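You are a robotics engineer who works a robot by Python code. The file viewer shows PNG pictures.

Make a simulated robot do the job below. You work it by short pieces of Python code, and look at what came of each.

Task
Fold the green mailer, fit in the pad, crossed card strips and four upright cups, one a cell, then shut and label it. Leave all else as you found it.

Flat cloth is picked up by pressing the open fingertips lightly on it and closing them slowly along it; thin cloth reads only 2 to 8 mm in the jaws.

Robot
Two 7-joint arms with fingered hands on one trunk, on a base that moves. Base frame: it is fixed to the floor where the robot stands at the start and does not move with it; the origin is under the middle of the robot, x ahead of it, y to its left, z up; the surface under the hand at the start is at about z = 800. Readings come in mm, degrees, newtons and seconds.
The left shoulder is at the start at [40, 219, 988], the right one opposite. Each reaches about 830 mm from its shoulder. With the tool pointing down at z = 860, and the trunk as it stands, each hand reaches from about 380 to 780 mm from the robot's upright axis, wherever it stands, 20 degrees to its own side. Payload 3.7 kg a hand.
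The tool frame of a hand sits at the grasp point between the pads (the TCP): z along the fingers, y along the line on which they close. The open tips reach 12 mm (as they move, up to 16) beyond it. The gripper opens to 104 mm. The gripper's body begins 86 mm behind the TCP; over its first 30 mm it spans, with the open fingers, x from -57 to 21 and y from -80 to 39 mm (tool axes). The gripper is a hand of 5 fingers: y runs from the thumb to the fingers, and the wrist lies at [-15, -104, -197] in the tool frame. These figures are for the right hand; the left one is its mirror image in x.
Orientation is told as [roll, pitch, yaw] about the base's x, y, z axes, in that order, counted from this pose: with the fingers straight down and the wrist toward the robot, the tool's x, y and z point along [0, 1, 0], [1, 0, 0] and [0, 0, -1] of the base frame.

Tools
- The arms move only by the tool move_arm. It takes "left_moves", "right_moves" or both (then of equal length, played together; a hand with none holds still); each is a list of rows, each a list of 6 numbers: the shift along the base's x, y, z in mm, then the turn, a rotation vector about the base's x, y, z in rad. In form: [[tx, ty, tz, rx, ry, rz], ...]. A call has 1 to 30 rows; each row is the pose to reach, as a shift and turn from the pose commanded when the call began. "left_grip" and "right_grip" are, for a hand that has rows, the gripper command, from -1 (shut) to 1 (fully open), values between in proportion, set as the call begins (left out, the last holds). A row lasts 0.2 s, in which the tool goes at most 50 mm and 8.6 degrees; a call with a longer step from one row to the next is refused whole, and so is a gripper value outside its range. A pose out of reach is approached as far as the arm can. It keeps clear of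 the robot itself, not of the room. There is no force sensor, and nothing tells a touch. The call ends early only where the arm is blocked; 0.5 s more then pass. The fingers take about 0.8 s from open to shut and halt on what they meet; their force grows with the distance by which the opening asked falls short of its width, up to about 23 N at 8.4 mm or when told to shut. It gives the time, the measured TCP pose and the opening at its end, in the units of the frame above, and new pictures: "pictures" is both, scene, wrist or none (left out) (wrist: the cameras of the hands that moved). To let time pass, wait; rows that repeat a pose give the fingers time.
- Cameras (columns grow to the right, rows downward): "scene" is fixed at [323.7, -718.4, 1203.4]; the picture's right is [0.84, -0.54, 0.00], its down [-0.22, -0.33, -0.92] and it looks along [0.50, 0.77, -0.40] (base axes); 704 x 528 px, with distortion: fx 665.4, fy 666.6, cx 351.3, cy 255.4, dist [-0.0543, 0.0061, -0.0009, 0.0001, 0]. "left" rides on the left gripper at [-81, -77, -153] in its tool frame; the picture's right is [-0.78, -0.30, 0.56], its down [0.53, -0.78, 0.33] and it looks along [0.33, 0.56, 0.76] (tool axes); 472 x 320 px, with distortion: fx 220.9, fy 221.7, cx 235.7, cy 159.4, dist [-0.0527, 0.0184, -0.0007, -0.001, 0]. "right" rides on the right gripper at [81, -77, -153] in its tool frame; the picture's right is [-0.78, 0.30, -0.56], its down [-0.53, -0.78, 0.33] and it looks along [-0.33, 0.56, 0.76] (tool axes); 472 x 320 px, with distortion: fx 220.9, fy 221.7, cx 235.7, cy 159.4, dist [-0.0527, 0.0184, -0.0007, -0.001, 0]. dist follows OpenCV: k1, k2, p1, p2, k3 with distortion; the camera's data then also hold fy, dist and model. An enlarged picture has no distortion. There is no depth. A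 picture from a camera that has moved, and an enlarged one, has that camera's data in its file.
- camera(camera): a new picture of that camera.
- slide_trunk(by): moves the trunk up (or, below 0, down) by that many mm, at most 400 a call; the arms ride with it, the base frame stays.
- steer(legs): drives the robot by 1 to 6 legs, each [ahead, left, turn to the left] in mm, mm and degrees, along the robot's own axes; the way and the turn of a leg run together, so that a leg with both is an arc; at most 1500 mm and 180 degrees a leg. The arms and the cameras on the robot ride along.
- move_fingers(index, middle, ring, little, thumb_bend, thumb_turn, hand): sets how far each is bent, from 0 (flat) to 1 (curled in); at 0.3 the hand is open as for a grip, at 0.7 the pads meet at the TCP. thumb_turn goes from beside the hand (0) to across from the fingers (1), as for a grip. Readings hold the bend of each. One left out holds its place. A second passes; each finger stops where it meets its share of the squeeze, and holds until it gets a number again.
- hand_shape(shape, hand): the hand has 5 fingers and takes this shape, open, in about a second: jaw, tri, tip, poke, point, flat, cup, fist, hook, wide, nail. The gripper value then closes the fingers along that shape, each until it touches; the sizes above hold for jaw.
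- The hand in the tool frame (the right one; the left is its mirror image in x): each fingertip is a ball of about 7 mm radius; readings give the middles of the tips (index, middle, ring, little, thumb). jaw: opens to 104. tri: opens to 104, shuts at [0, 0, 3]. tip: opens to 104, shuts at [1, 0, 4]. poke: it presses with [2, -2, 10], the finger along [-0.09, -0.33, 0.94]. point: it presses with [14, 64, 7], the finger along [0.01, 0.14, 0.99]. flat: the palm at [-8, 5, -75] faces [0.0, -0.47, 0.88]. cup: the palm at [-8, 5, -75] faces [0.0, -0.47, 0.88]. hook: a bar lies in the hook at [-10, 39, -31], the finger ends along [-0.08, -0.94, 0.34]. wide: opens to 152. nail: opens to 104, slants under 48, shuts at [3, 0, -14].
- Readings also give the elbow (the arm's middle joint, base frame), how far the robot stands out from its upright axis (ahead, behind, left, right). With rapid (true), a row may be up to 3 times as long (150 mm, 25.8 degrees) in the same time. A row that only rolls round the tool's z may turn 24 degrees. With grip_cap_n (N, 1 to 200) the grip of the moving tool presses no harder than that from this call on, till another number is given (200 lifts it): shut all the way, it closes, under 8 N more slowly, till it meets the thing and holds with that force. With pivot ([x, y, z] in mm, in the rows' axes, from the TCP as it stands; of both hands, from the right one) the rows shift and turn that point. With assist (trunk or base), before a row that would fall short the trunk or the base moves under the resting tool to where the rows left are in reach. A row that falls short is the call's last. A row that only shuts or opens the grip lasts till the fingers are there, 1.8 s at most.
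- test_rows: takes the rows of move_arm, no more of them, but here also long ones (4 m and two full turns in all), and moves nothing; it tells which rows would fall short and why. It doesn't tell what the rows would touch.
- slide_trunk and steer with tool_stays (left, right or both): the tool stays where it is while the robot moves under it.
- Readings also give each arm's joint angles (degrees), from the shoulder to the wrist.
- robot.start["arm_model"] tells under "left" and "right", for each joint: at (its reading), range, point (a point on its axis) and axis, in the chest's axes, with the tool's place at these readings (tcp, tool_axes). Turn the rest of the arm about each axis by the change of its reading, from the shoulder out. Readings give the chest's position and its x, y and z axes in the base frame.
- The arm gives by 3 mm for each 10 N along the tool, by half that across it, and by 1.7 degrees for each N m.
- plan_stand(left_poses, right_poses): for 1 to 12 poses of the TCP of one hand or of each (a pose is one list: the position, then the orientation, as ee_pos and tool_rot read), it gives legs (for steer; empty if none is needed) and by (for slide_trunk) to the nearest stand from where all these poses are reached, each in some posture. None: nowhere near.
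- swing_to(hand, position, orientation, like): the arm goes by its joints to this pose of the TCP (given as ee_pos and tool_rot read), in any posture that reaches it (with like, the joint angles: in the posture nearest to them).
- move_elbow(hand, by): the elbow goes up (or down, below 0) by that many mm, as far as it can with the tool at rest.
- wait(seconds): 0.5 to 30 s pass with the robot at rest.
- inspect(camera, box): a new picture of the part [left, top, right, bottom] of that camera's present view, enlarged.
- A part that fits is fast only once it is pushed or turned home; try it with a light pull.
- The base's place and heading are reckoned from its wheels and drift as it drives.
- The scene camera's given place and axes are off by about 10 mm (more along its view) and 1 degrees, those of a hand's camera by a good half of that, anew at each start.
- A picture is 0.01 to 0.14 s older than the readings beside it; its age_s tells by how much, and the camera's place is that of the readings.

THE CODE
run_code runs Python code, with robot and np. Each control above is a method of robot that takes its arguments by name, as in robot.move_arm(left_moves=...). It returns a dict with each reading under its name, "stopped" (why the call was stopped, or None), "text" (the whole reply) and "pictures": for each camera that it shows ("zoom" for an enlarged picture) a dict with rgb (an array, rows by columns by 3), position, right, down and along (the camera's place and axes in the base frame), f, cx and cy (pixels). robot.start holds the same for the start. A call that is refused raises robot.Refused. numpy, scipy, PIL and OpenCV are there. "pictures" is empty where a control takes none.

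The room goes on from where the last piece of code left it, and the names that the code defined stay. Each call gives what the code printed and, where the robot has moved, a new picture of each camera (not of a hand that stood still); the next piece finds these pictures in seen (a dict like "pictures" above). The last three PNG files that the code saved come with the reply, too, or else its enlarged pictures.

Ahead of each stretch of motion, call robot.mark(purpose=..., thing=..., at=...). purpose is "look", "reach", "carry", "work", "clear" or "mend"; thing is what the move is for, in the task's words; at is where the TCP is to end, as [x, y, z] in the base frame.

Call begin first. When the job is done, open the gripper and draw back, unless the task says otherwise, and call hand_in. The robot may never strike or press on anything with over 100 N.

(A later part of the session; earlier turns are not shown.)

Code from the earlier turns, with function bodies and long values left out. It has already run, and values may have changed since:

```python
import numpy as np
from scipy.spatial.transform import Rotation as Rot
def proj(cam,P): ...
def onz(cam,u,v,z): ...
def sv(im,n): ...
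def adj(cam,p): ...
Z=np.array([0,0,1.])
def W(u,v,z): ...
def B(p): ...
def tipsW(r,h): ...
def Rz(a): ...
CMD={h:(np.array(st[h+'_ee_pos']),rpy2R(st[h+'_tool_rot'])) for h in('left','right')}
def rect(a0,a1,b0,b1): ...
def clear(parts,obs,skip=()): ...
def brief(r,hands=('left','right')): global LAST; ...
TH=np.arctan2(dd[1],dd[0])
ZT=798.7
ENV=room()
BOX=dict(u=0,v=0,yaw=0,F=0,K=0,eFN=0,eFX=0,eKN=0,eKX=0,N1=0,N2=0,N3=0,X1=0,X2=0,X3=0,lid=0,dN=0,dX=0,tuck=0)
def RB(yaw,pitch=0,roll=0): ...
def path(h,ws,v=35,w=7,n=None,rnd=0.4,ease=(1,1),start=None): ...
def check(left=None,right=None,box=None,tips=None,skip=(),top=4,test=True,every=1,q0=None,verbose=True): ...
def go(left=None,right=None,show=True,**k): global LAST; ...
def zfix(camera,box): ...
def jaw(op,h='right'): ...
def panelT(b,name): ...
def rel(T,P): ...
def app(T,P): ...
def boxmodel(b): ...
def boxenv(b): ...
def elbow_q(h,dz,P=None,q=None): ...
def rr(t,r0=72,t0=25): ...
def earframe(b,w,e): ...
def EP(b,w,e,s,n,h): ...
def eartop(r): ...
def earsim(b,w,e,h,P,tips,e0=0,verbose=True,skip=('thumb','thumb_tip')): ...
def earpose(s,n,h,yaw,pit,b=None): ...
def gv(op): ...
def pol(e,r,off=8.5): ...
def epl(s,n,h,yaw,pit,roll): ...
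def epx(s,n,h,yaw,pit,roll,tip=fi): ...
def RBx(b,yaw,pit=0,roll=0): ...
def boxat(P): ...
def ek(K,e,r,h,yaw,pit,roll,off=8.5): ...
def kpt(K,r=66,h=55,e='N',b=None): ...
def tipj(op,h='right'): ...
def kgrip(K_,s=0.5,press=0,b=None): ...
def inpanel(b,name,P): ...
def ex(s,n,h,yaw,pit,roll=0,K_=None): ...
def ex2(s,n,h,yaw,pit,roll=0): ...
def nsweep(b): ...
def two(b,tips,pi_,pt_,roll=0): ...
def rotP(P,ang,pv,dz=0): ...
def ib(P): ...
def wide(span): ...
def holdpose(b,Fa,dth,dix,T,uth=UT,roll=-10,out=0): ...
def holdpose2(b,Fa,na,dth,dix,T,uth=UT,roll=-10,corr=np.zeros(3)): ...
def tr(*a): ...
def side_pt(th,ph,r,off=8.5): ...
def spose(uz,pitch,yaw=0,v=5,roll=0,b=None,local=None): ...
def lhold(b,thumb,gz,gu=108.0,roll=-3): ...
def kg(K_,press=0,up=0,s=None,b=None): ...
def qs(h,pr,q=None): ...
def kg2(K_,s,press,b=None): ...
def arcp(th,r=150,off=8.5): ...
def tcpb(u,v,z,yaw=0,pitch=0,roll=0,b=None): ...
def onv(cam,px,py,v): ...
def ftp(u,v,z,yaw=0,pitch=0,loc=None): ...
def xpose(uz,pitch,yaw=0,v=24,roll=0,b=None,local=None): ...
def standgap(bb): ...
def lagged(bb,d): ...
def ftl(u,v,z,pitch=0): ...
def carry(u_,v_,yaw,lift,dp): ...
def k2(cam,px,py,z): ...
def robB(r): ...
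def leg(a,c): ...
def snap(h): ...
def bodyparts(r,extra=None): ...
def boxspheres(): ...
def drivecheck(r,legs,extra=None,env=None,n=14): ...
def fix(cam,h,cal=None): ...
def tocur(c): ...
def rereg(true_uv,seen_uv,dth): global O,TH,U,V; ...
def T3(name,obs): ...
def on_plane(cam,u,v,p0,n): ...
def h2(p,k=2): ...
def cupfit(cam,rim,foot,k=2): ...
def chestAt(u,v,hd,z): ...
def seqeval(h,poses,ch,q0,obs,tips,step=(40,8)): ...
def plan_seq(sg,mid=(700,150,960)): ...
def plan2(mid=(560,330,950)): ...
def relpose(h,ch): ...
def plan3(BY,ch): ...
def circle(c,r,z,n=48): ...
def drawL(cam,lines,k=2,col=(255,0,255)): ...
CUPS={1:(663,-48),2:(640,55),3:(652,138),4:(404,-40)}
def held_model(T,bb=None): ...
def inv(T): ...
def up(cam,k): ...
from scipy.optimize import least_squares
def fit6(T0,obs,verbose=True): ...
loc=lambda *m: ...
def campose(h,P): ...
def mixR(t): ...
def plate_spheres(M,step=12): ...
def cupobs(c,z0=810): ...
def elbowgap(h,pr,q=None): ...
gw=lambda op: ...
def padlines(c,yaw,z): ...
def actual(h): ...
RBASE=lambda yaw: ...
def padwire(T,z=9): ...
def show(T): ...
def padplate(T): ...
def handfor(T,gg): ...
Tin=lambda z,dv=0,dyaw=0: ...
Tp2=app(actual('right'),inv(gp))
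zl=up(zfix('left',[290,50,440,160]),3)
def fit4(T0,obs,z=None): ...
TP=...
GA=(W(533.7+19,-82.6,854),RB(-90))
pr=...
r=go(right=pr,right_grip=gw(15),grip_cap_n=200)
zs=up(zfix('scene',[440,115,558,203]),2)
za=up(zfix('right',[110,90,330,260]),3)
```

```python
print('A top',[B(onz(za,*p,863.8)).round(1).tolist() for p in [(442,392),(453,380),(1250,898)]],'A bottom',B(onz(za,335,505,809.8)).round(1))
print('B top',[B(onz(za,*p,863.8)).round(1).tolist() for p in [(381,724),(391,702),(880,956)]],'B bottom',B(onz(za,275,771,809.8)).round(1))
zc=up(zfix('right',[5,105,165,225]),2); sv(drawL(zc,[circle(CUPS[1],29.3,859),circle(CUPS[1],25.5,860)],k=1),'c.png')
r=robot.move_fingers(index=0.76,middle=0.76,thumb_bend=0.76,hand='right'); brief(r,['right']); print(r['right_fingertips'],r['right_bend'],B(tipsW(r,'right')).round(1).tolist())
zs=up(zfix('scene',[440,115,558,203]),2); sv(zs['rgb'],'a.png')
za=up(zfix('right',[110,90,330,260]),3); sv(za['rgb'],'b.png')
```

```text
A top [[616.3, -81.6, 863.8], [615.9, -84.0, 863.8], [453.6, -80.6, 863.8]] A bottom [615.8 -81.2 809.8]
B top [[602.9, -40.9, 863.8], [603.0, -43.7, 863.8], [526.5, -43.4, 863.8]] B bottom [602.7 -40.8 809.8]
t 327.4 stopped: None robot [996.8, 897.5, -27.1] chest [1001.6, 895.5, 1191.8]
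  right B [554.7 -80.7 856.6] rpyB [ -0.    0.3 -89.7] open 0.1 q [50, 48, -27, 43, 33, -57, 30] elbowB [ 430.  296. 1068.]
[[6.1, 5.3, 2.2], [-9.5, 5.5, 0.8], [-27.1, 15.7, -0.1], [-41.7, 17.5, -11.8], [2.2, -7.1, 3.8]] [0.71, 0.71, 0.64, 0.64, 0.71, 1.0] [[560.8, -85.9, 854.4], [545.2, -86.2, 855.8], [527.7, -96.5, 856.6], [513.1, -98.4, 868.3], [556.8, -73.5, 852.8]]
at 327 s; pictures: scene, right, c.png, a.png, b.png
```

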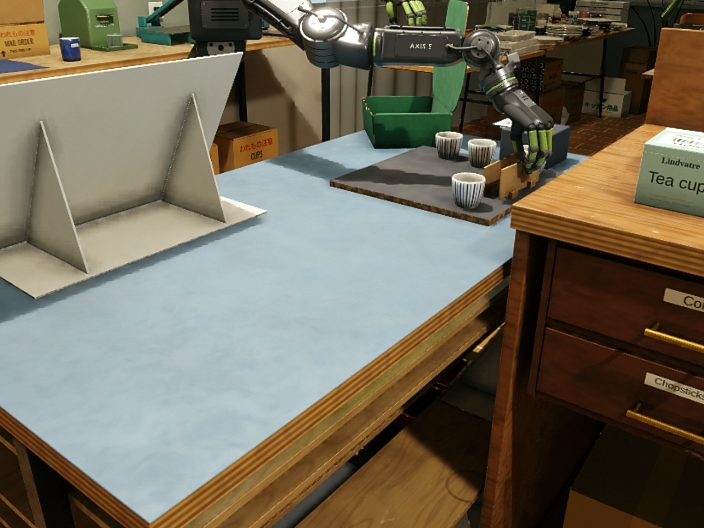

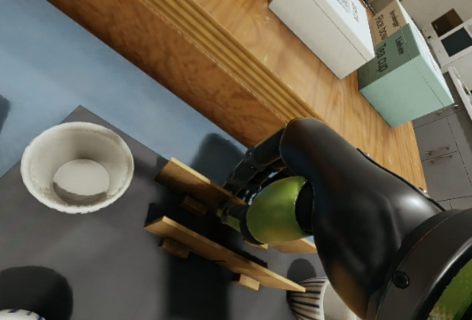

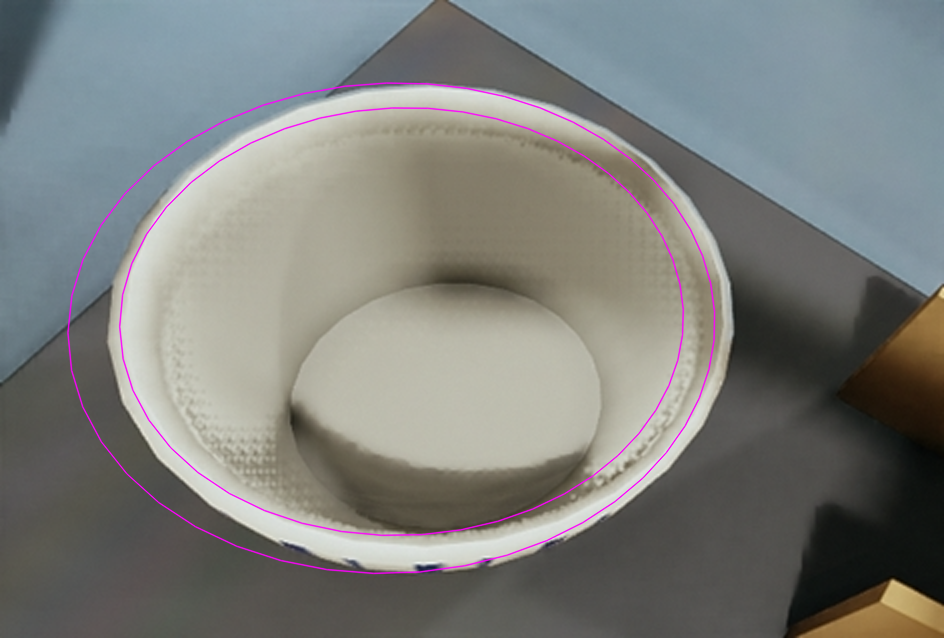

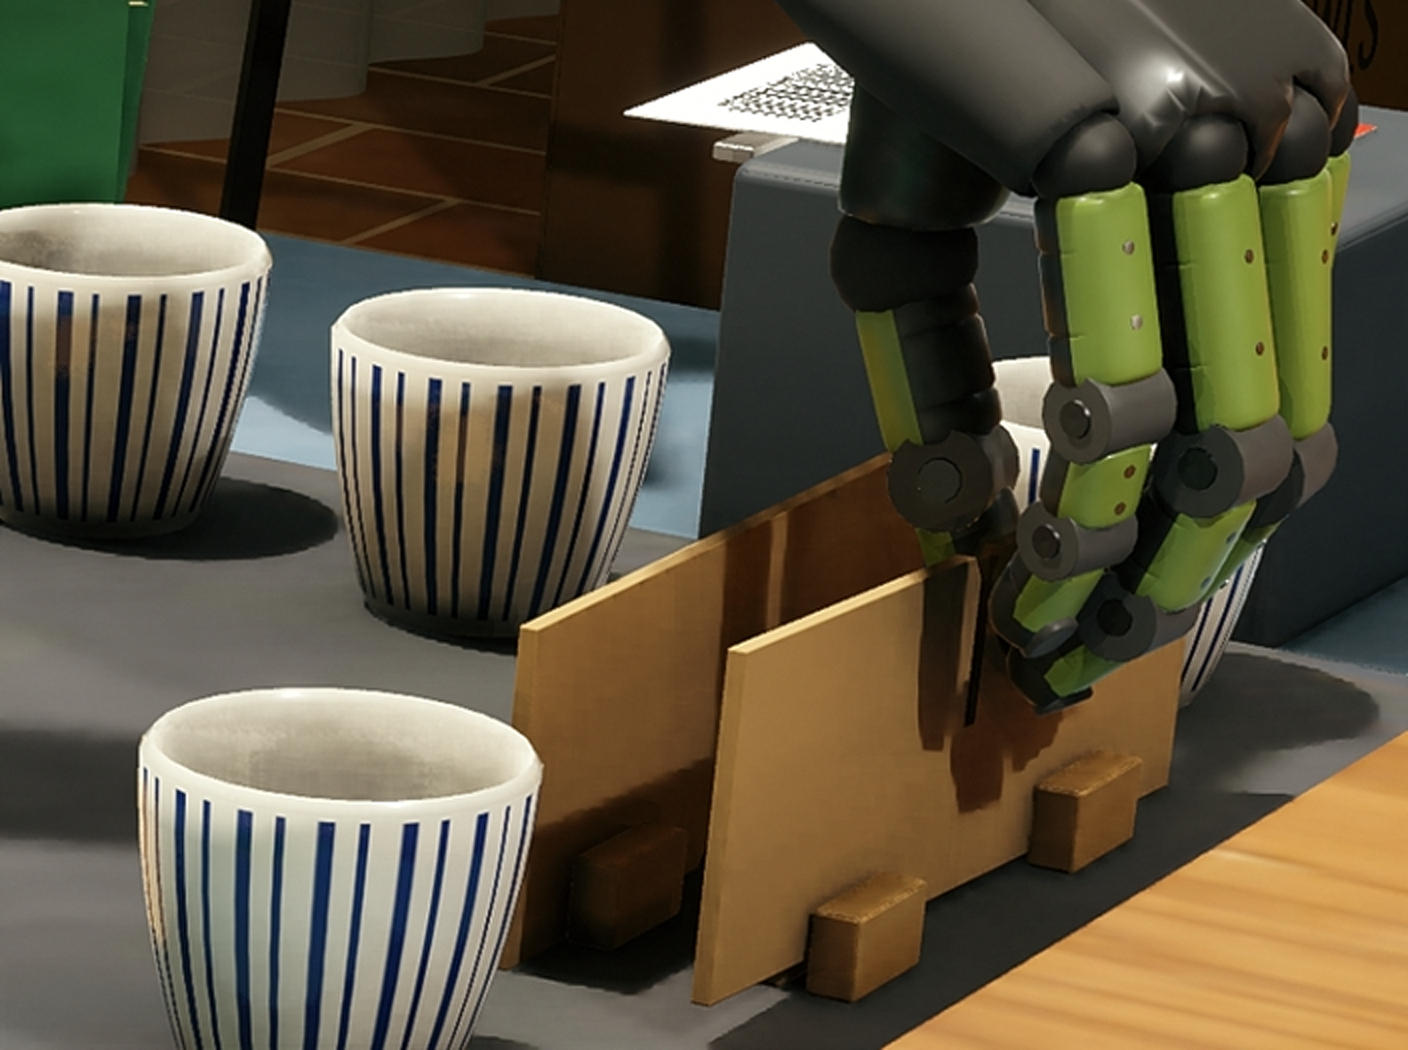

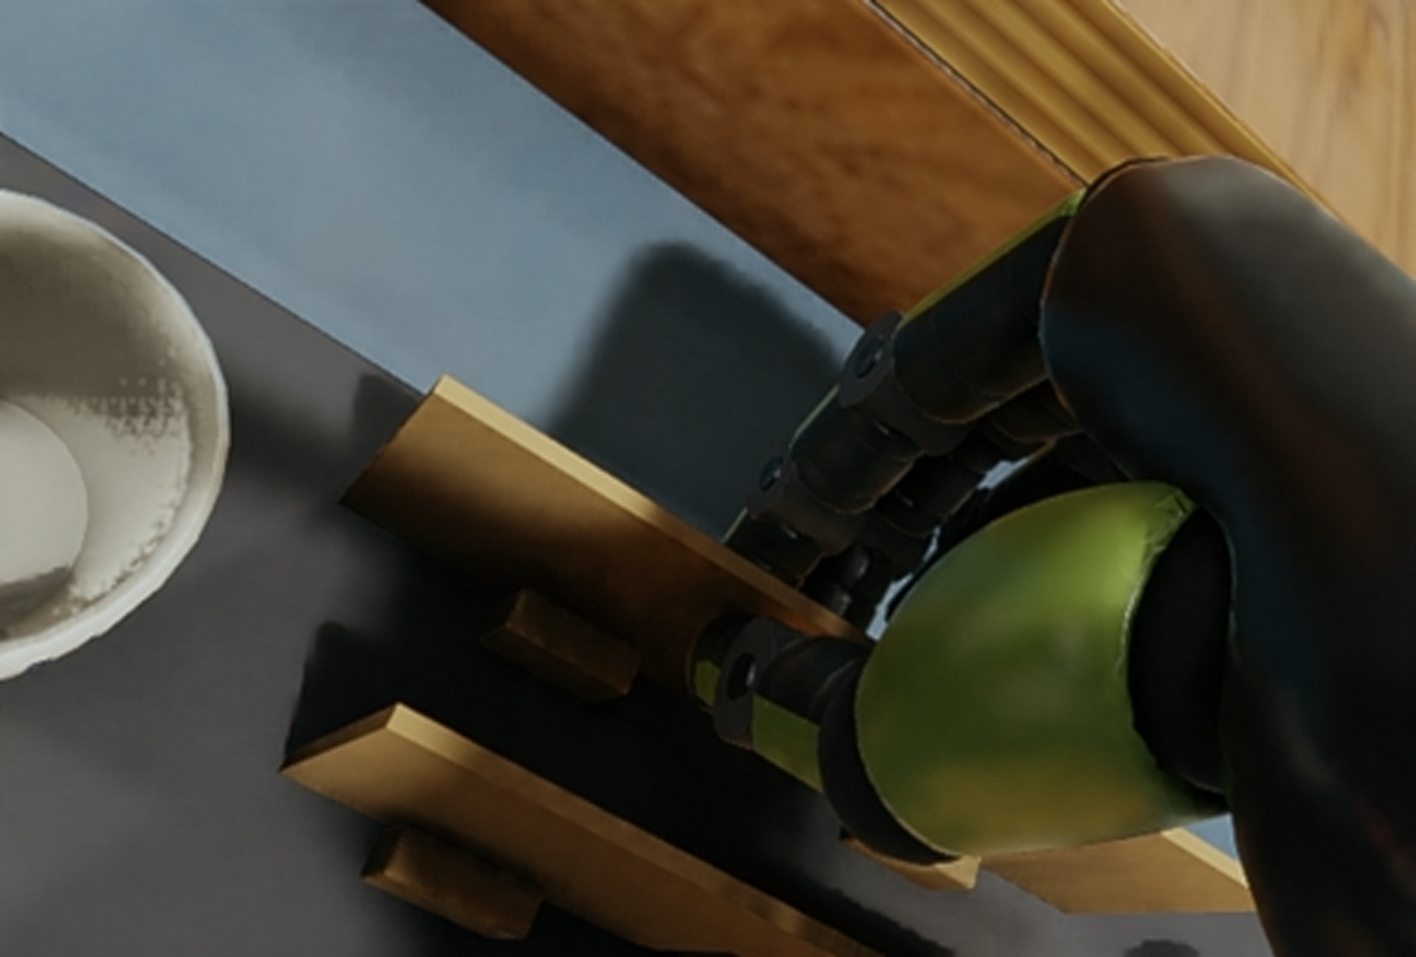

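```python
CUPS[1]=(660.5,-49.5)
# strip frame: x along it, y across, z up, origin at the middle of its bottom edge
def stripwire(T,L=83,up_=True):
    s=[(-L,0),(L,0),(L,54),(5,54),(2,51),(2,26),(-2,26),(-2,51),(-5,54),(-L,54),(-L,0)] if up_ else [(-L,54),(L,54),(L,0),(5,0),(2,3),(2,28),(-2,28),(-2,3),(-5,0),(-L,0),(-L,54)]
    return [np.array([T[0]+T[1]@np.array([x,y,z]) for x,z in s]) for y in(-1.5,1.5)]
def stripplate(T,L=83): return {'strip':(T[0],T[1][:,0],T[1][:,2],rect(-L,L,0,54),1.5)}
TA=(W(533.0,-81.6,813.5),RBASE(0)@Rot.from_euler('y',2.4,degrees=True).as_matrix())
sv(drawL(zs,stripwire(TA),k=1),'a.png')
gA=rel(TA,actual('right')); print(gA[0].round(1))
def onpad(z,x=0,y=0,yaw=0): return (TP[0]+TP[1]@np.array([x,y,z]),TP[1]@Rz(yaw))     # z above the pad's underside
way=[(TA[0]+40*Z,TA[1]),(W(545,-50,885),RBASE(2)),(W(640,190,900),RBASE(22)),(onpad(100,-35)[0],RBASE(41)),onpad(85),onpad(22)]
pr=path('right',[handfor(T,gA) for T in way],v=42,w=6)
ob={k:v for k,v in ENV.items() if k[:3] in('cup','lbo','lab') or k=='stripB'}; ob.update(boxmodel(BOX))
print([clear(plate_spheres(stripplate(app(P,inv(gA)))),ob)[0][::2] for P in pr])
ENV.pop('stripA'); wl,q=check(right=pr,box=BOX,top=4); print(elbowgap('right',pr))
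```

```text
[19.9  0.9 44. ]
[(27.8, 'cup1'), (16.7, 'cup1'), (17.7, 'stripB'), (29.6, 'cup2'), (29.4, 'cup2'), (32.6, 'cup2'), (30.9, 'dN'), (25.1, 'dN'), (19.3, 'N2'), (18.3, 'N2'), (18.2, 'N2'), (18.4, 'N2'), (14.2, 'N2'), (10.2, 'N3'), (10.6, 'N3'), (10.6, 'N3')]
16 rows; closest: [(21.4, 'r:thumb', 'stripB', 0), (24.9, 'r:thumb_tip', 'stripB', 0), (28.7, 'r:palm', 'dN', 8), (29.6, 'r:index', 'dN', 8)]
  arm: [(74.4, 'r:cam', 'dN', 5), (180.3, 'l:index', 'r:cam', 13), (184.5, 'l:index_tip', 'r:cam', 15)]
   right q [29, 40, -45, 124, 22, -87, 57] elbow [427. 352. 980.]
   ['every row is in reach']
[(188, 1071), (166, 1075), (136, 1072), (115, 1071), (101, 1073), (92, 1075), (87, 1076), (87, 1072), (93, 1063), (108, 1050), (131, 1035), (159, 1021), (190, 1008), (202, 992), (192, 984), (187, 980)]
at 327 s; pictures: scene, a.png
```

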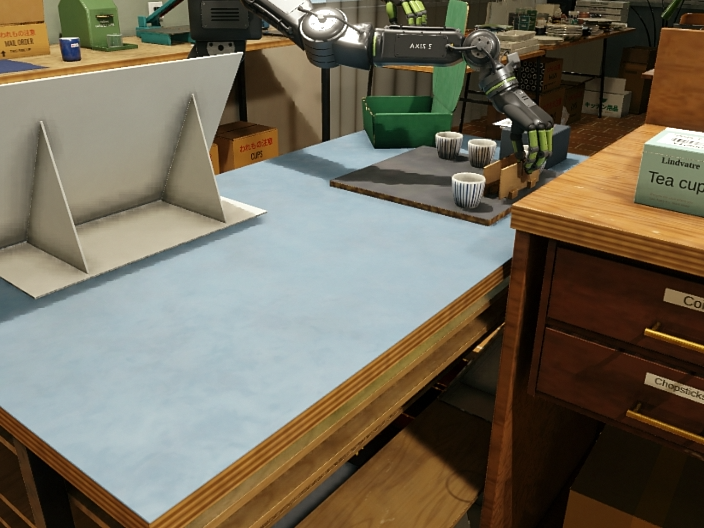

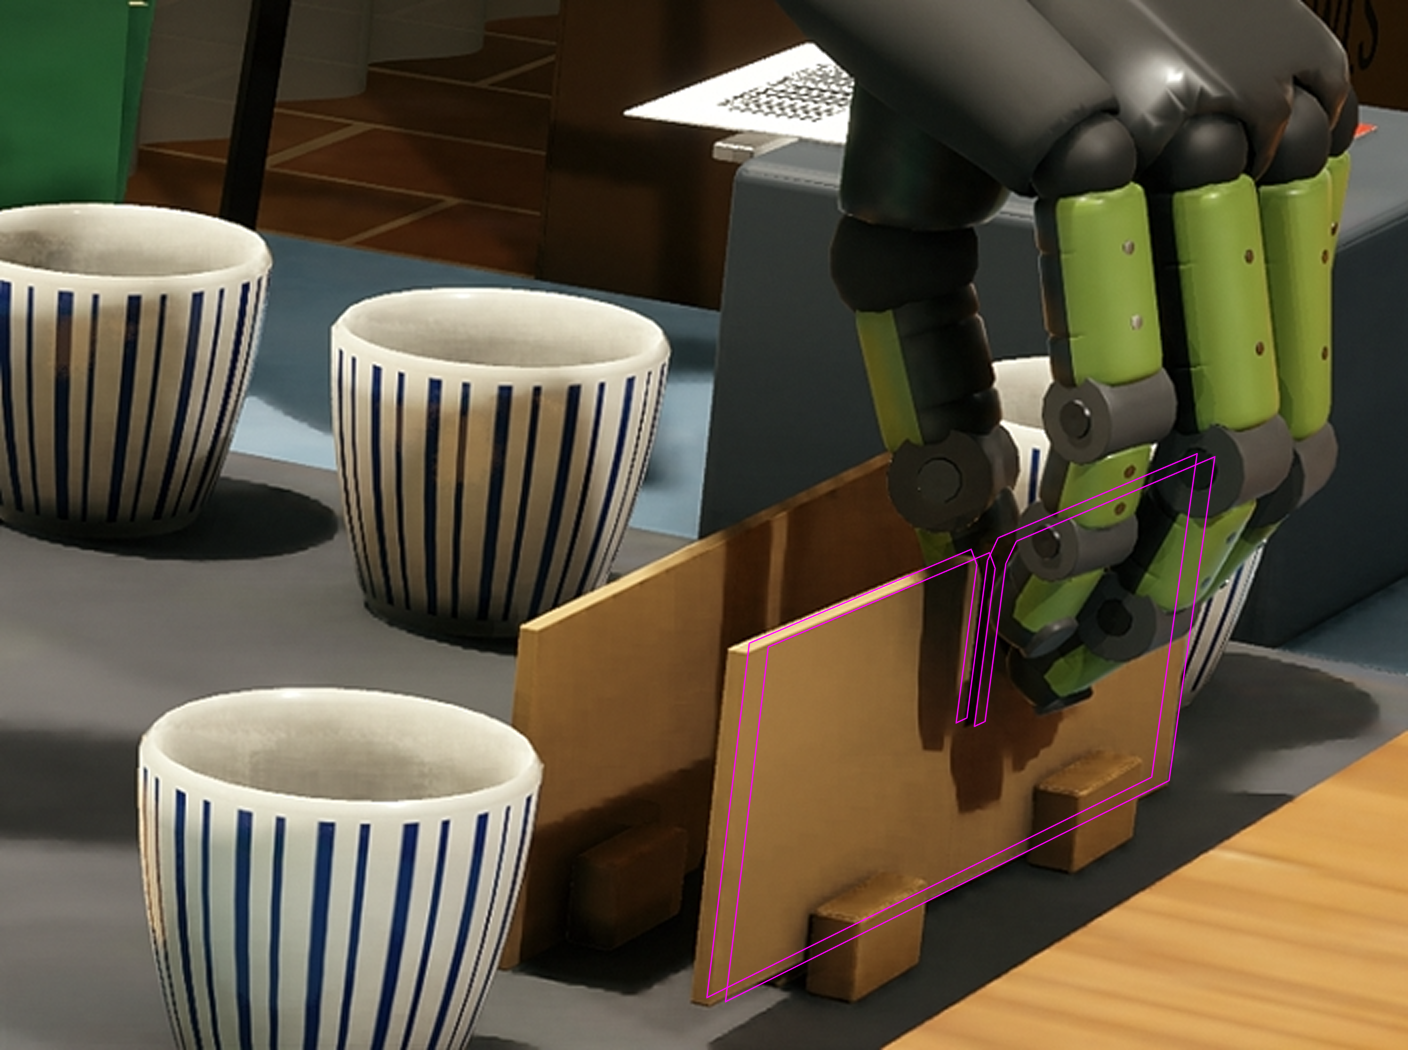

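```python
way=[(TA[0]+22*Z,TA[1]),(TA[0]+55*Z,TA[1]),(W(545,-45,890),RBASE(2)),(W(630,195,902),RBASE(22)),(onpad(102,-35)[0],RBASE(41)),onpad(88,2),onpad(28,2)]
pr=path('right',[handfor(T,gA) for T in way],v=42,w=6)
pr=[(CMD['right'][0]+7*Z,CMD['right'][1])]+pr
print([clear(plate_spheres(stripplate(app(P,inv(gA)))),ob)[0][::2] for P in pr])
robot.mark(purpose='carry',thing='card strip',at=[float(x) for x in handfor(onpad(3),gA)[0]])
r=go(right=pr); print(r['right_fingertips'])
TA=app(actual('right'),inv(gA)); show(TA)
za=up(zfix('right',[70,90,330,300]),3); sv(za['rgb'],'a.png')
zl=up(zfix('left',[315,70,415,145]),3); sv(zl['rgb'],'b.png')
sv(drawL(za,stripwire(TA)+padwire(TP),k=1),'c.png')
```

```text
[(28.7, 'cup1'), (26.8, 'cup1'), (24.0, 'cup1'), (20.0, 'stripB'), (35.0, 'stripB'), (32.2, 'cup2'), (34.0, 'cup2'), (35.9, 'cup3'), (28.5, 'dN'), (39.7, 'dN'), (19.8, 'N2'), (20.0, 'N2'), (20.7, 'N2'), (19.8, 'N2'), (16.1, 'N2'), (12.2, 'N3'), (12.6, 'N3'), (12.6, 'N3')]
t 332.0 stopped: None robot [996.8, 897.5, -27.1] chest [1000.0, 896.2, 1192.2]
  right B [792.8 348.7 874.3] rpyB [  2.5   0.4 -46.3] open 0.1 q [32, 41, -47, 125, 23, -88, 58] elbowB [431. 345. 987.]
   right lag [-0.5  1.5  1.5] deg 0.2 tipsB [[800.8, 347.3, 872.2], [788.9, 339.6, 874.1], [784.1, 318.6, 873.1], [774.5, 306.8, 884.1], [789.8, 355.1, 871.1]]
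[[4.7, 6.5, 2.3], [-9.1, 3.8, -0.2], [-27.1, 15.7, -0.1], [-41.7, 17.5, -11.8], [2.1, -6.7, 3.3]]
[779.  334.5 830.3] [ 0.1 -0.1 43.4]
at 332 s; pictures: scene, right, a.png, b.png, c.png
```

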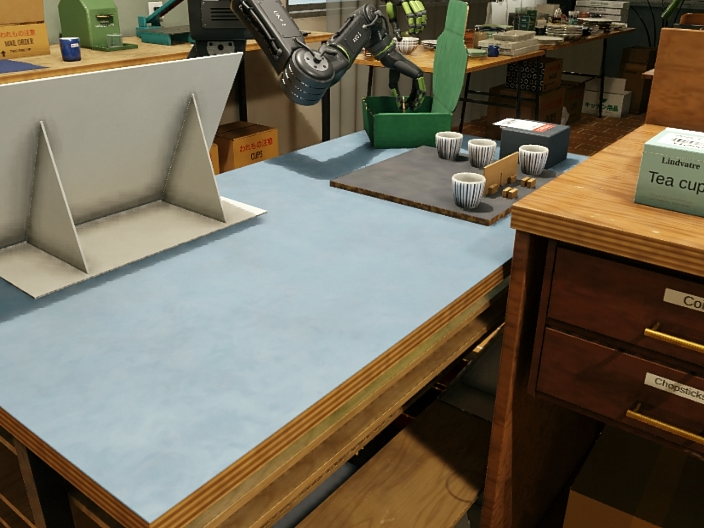

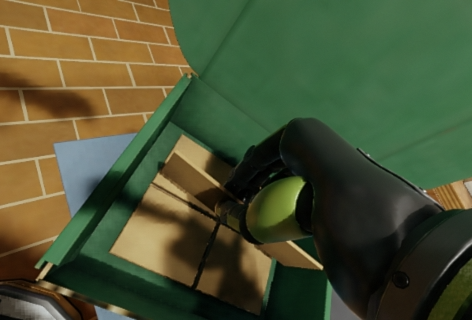

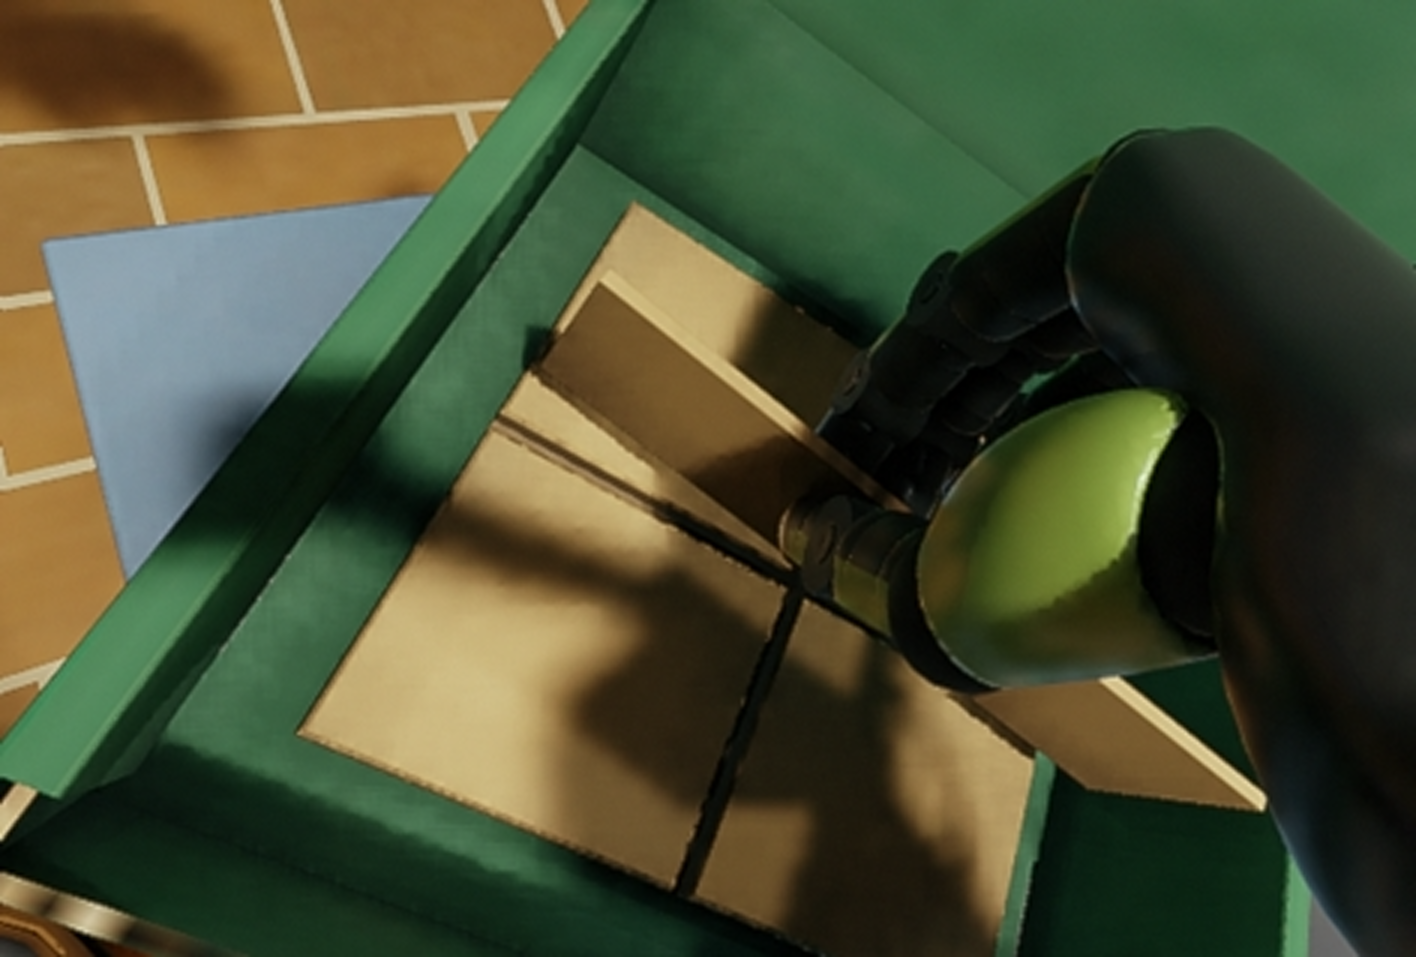

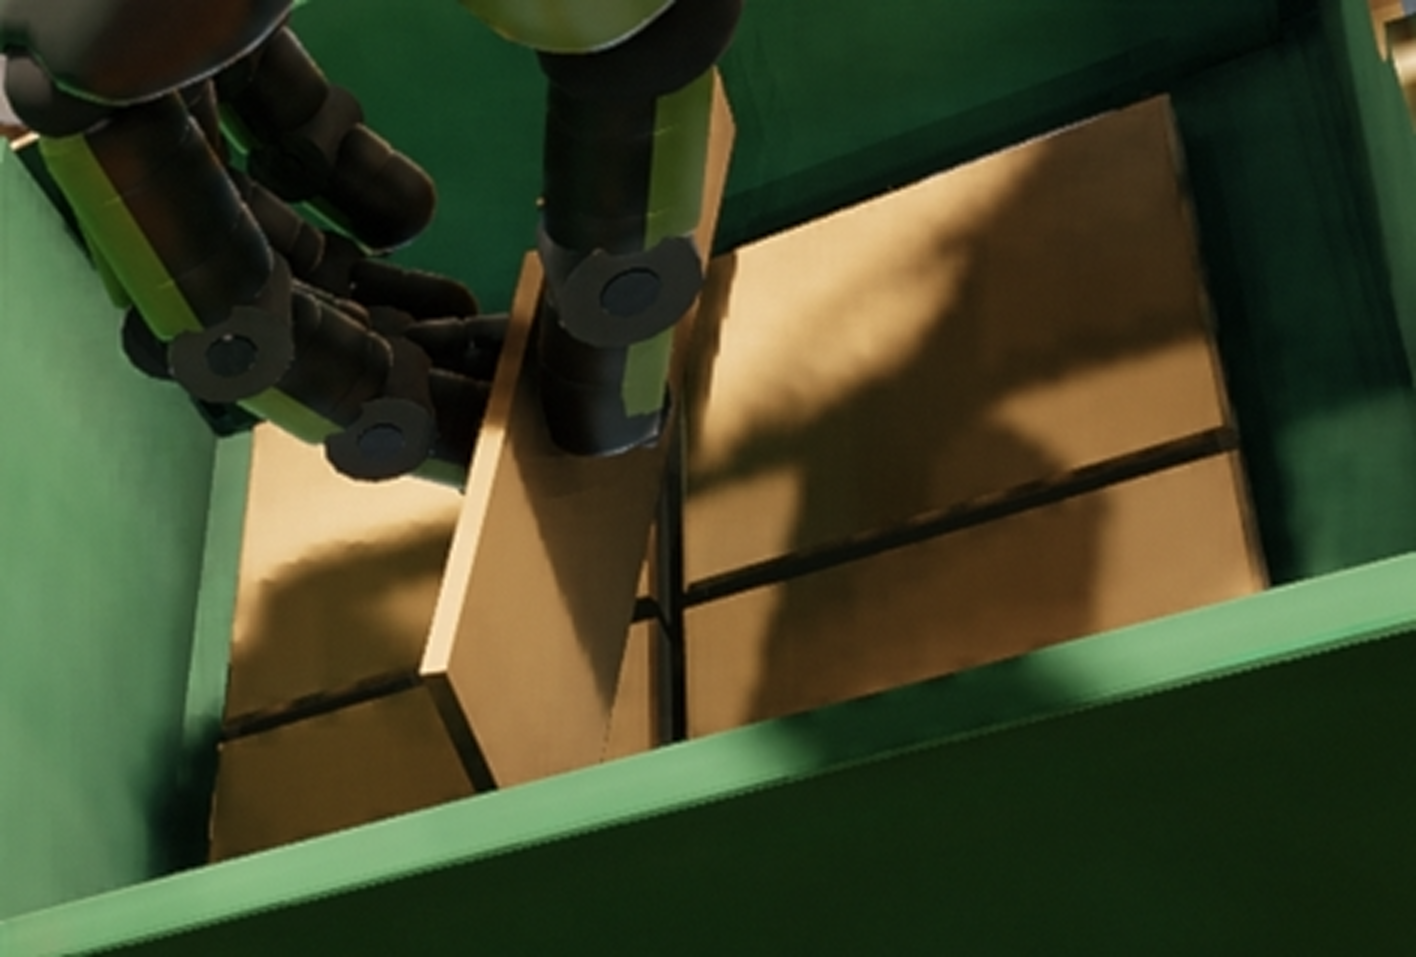

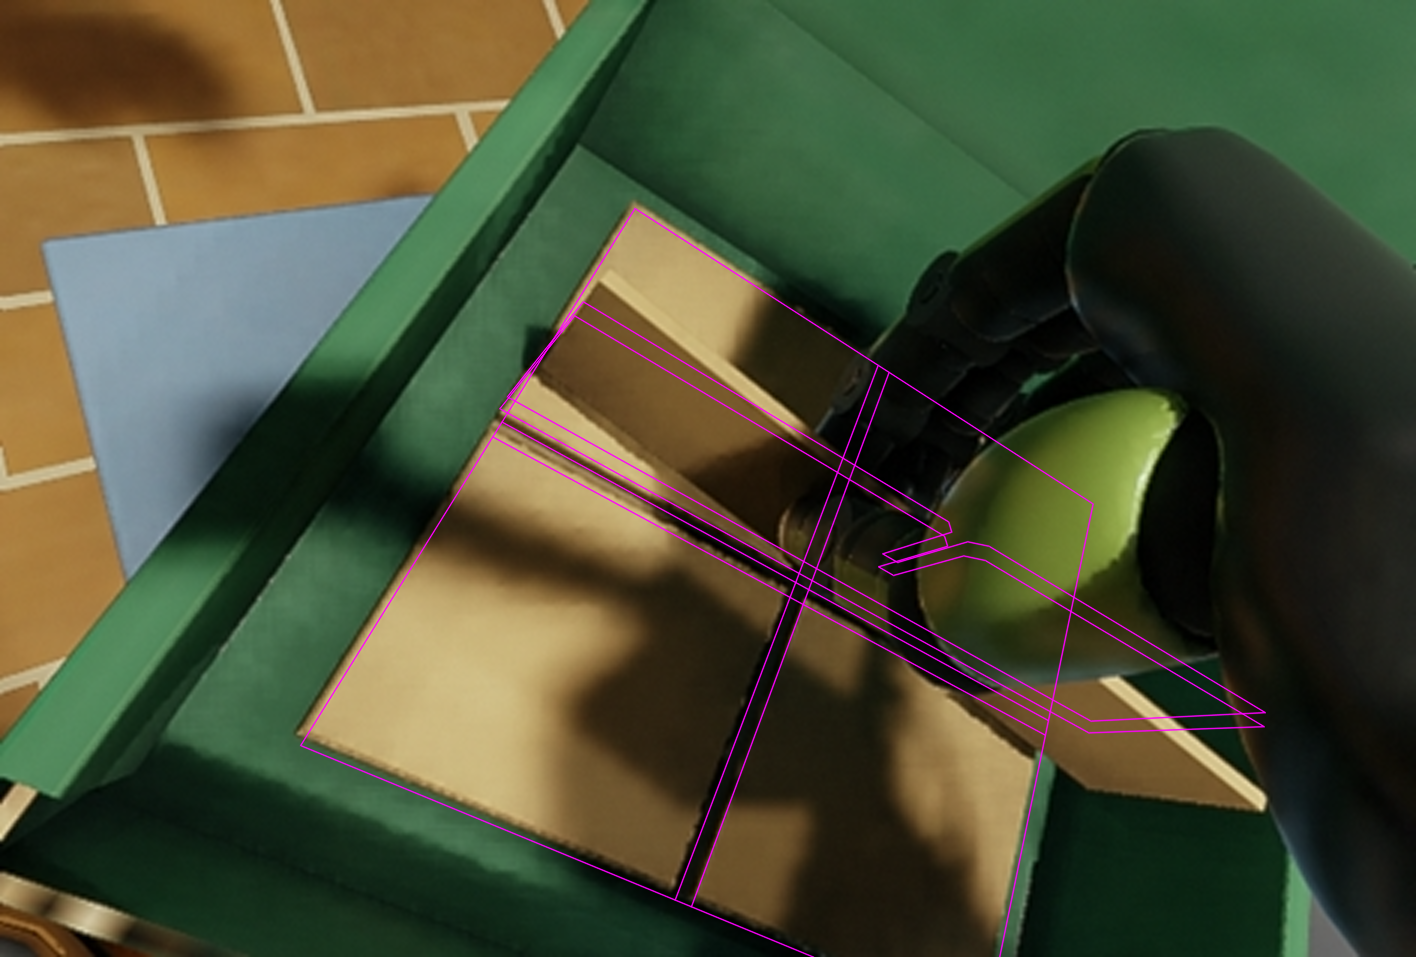

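```python
TP=fit4(TP,[(za,(634,201),(83,-70,9)),(za,(297,735),(83,70,9)),(za,(498,421),(83,0,9)),(za,(683,892),(0,70,9)),(za,(1036,757),(-83,2,9))],z=801.0)
def camfit(cam,obs):
    "turn a camera slightly so that known points fall where they are seen"
    def mk(x): return adj(cam,np.r_[0,0,0,x])
    o=least_squares(lambda x: np.concatenate([(proj(mk(x),P)-uv)*((P-cam['position'])@cam['along'])/cam['f'] for uv,P in obs]),np.zeros(3))
    print('camfit deg',o.x.round(2),'res',np.linalg.norm(o.fun.reshape(-1,2),axis=1).round(1)); return mk(o.x),o.x
PW=lambda *l: TP[0]+TP[1]@np.array(l,float)
zl2,LC=camfit(zl,[((1169,95),PW(-83,70,9)),((255,424),PW(-83,-70,9)),((674,603),PW(0,0,9)),((1233,438),PW(0,70,9)),((223,733),PW(0,-70,9))])
TA=fit6(TA,[(za,(600,281),(83,1.5,54)),(za,(610,269),(83,-1.5,54)),(za,(535,372),(83,1.5,0)),(za,(1088,789),(-83,1.5,0)),(za,(1264,811),(-83,1.5,54)),(zl2,(446,672),(83,1.5,54)),(zl2,(421,674),(83,-1.5,54)),(zl2,(735,127),(-83,1.5,0)),(zl2,(527,253),(5,-1.5,54))])
def relshow(T,T0): x=rel(T0,T); print('in pad axes',x[0].round(1),Rot.from_matrix(x[1]).as_euler('xyz',degrees=True).round(1))
relshow(TA,TP)
gA=rel(TA,actual('right')); print(gA[0].round(1))
sv(drawL(za,stripwire(TA)+padwire(TP),k=1),'a.png'); sv(drawL(zl2,stripwire(TA)+padwire(TP),k=1),'b.png')
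```

```text
res [2.4 1.1 0.2 3.3 3.6]
[778.  332.5 801. ] [ 0.   0.  41.8]
camfit deg [ 0.22 -0.75 -0.68] res [1.1 0.6 0.8 0.4 0.6]
res [1.  0.9 0.5 1.9 1.5 0.7 0.6 2.1 1.9]
in pad axes [ 0.8  3.5 31.2] [-3.7  1.1 -7.4]
[20.2 -1.4 42.5]
at 332 s; pictures: a.png, b.png
```

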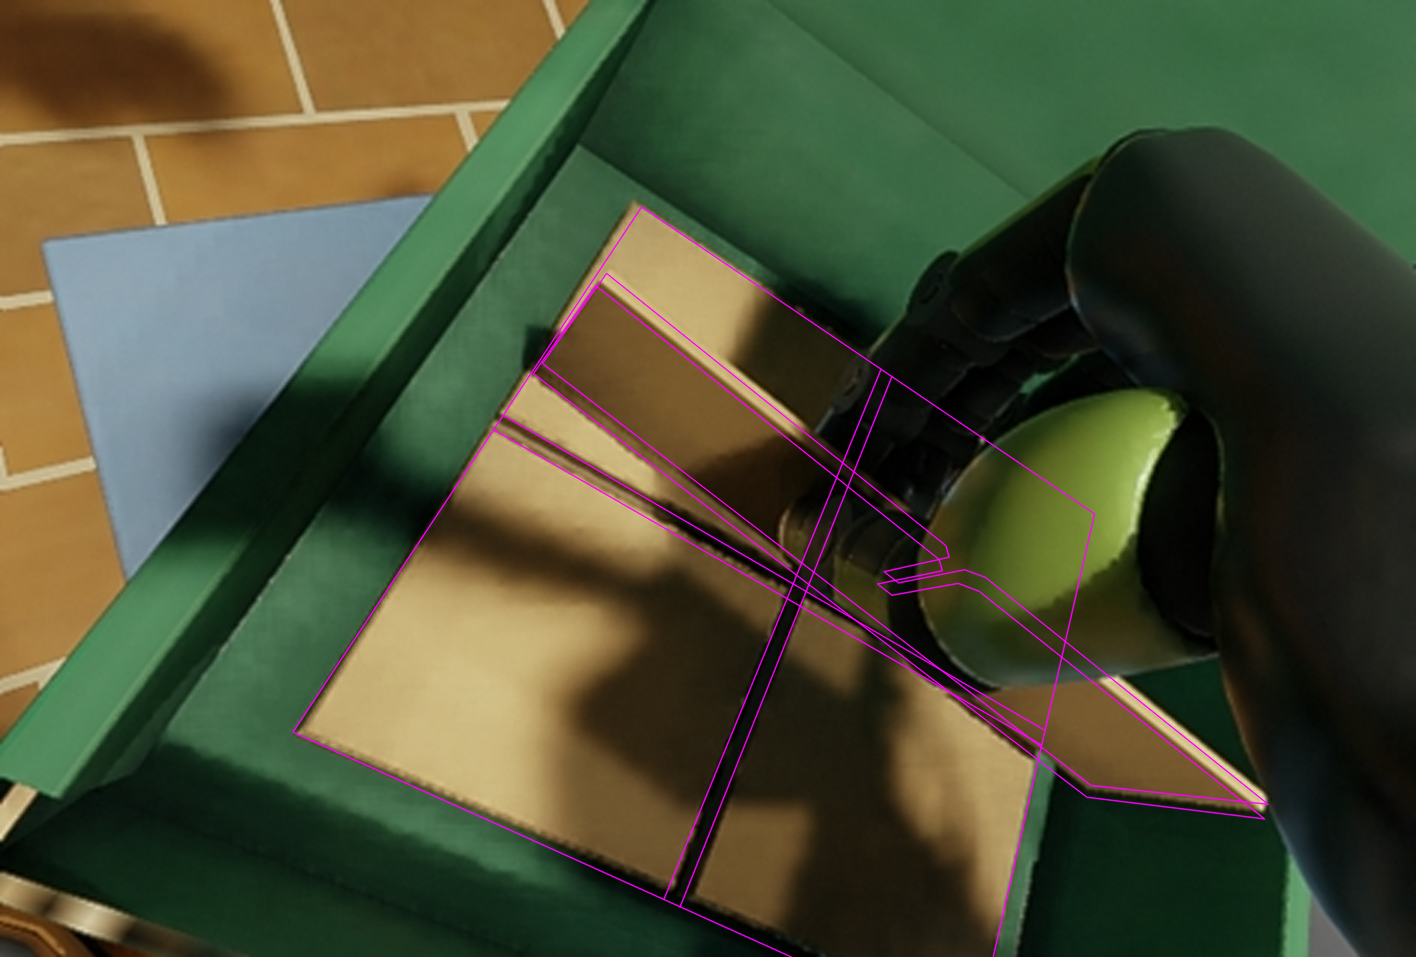

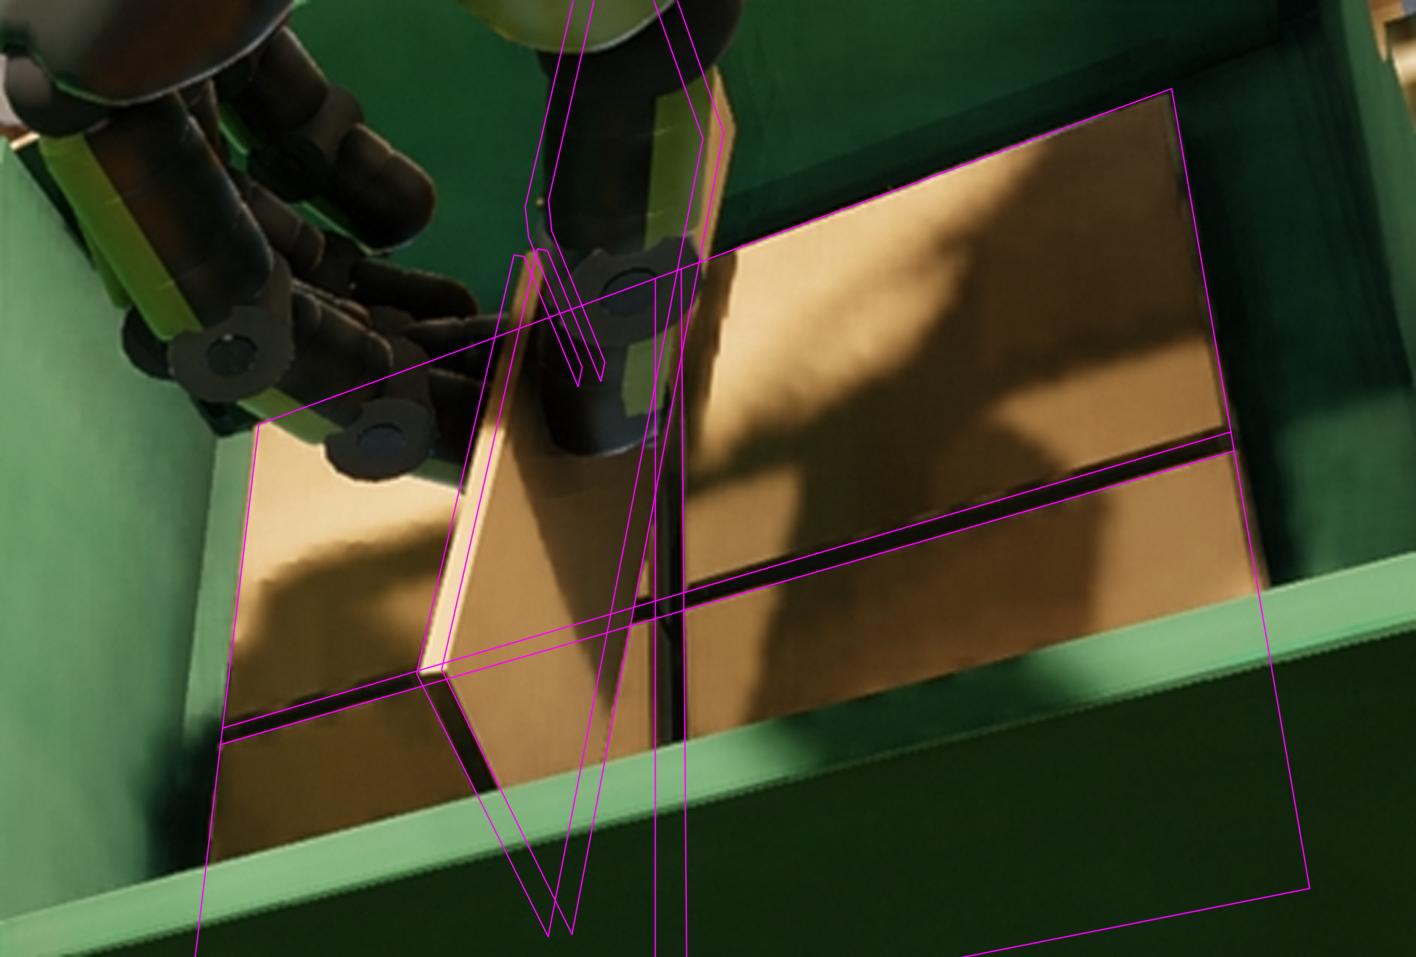

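```python
TP=fit4(TP,[(za,(634,201),(83,-70,9)),(za,(297,735),(83,70,9)),(za,(498,421),(83,0,9)),(za,(683,892),(0,70,9))])
zl2,LC=camfit(zl,[((1169,95),PW(-83,70,9)),((255,424),PW(-83,-70,9)),((674,603),PW(0,0,9)),((1233,438),PW(0,70,9)),((223,733),PW(0,-70,9))])
TA=fit6(TA,[(za,(600,281),(83,1.5,54)),(za,(610,269),(83,-1.5,54)),(za,(535,372),(83,1.5,0)),(za,(1088,789),(-83,1.5,0)),(za,(1264,811),(-83,1.5,54)),(zl2,(446,672),(83,1.5,54)),(zl2,(421,674),(83,-1.5,54)),(zl2,(735,127),(-83,1.5,0)),(zl2,(527,253),(5,-1.5,54))])
relshow(TA,TP)
gA=rel(TA,actual('right')); print(gA[0].round(1))
sv(drawL(za,stripwire(TA)+padwire(TP),k=1),'a.png'); sv(drawL(zl2,stripwire(TA)+padwire(TP),k=1),'b.png')
```

```text
res [0.1 0.5 0.4 0.3]
[779.9 331.2 801.3] [ 0.   0.  43.4]
camfit deg [ 0.37 -0.06  0.32] res [0.5 0.  0.4 0.6 0.4]
res [0.2 0.1 0.7 0.3 0.8 0.3 0.2 0.9 0.1]
in pad axes [-0.2  3.8 30. ] [-3.7  1.5 -8.8]
[20.2  0.6 43.7]
at 332 s; pictures: a.png, b.png
```

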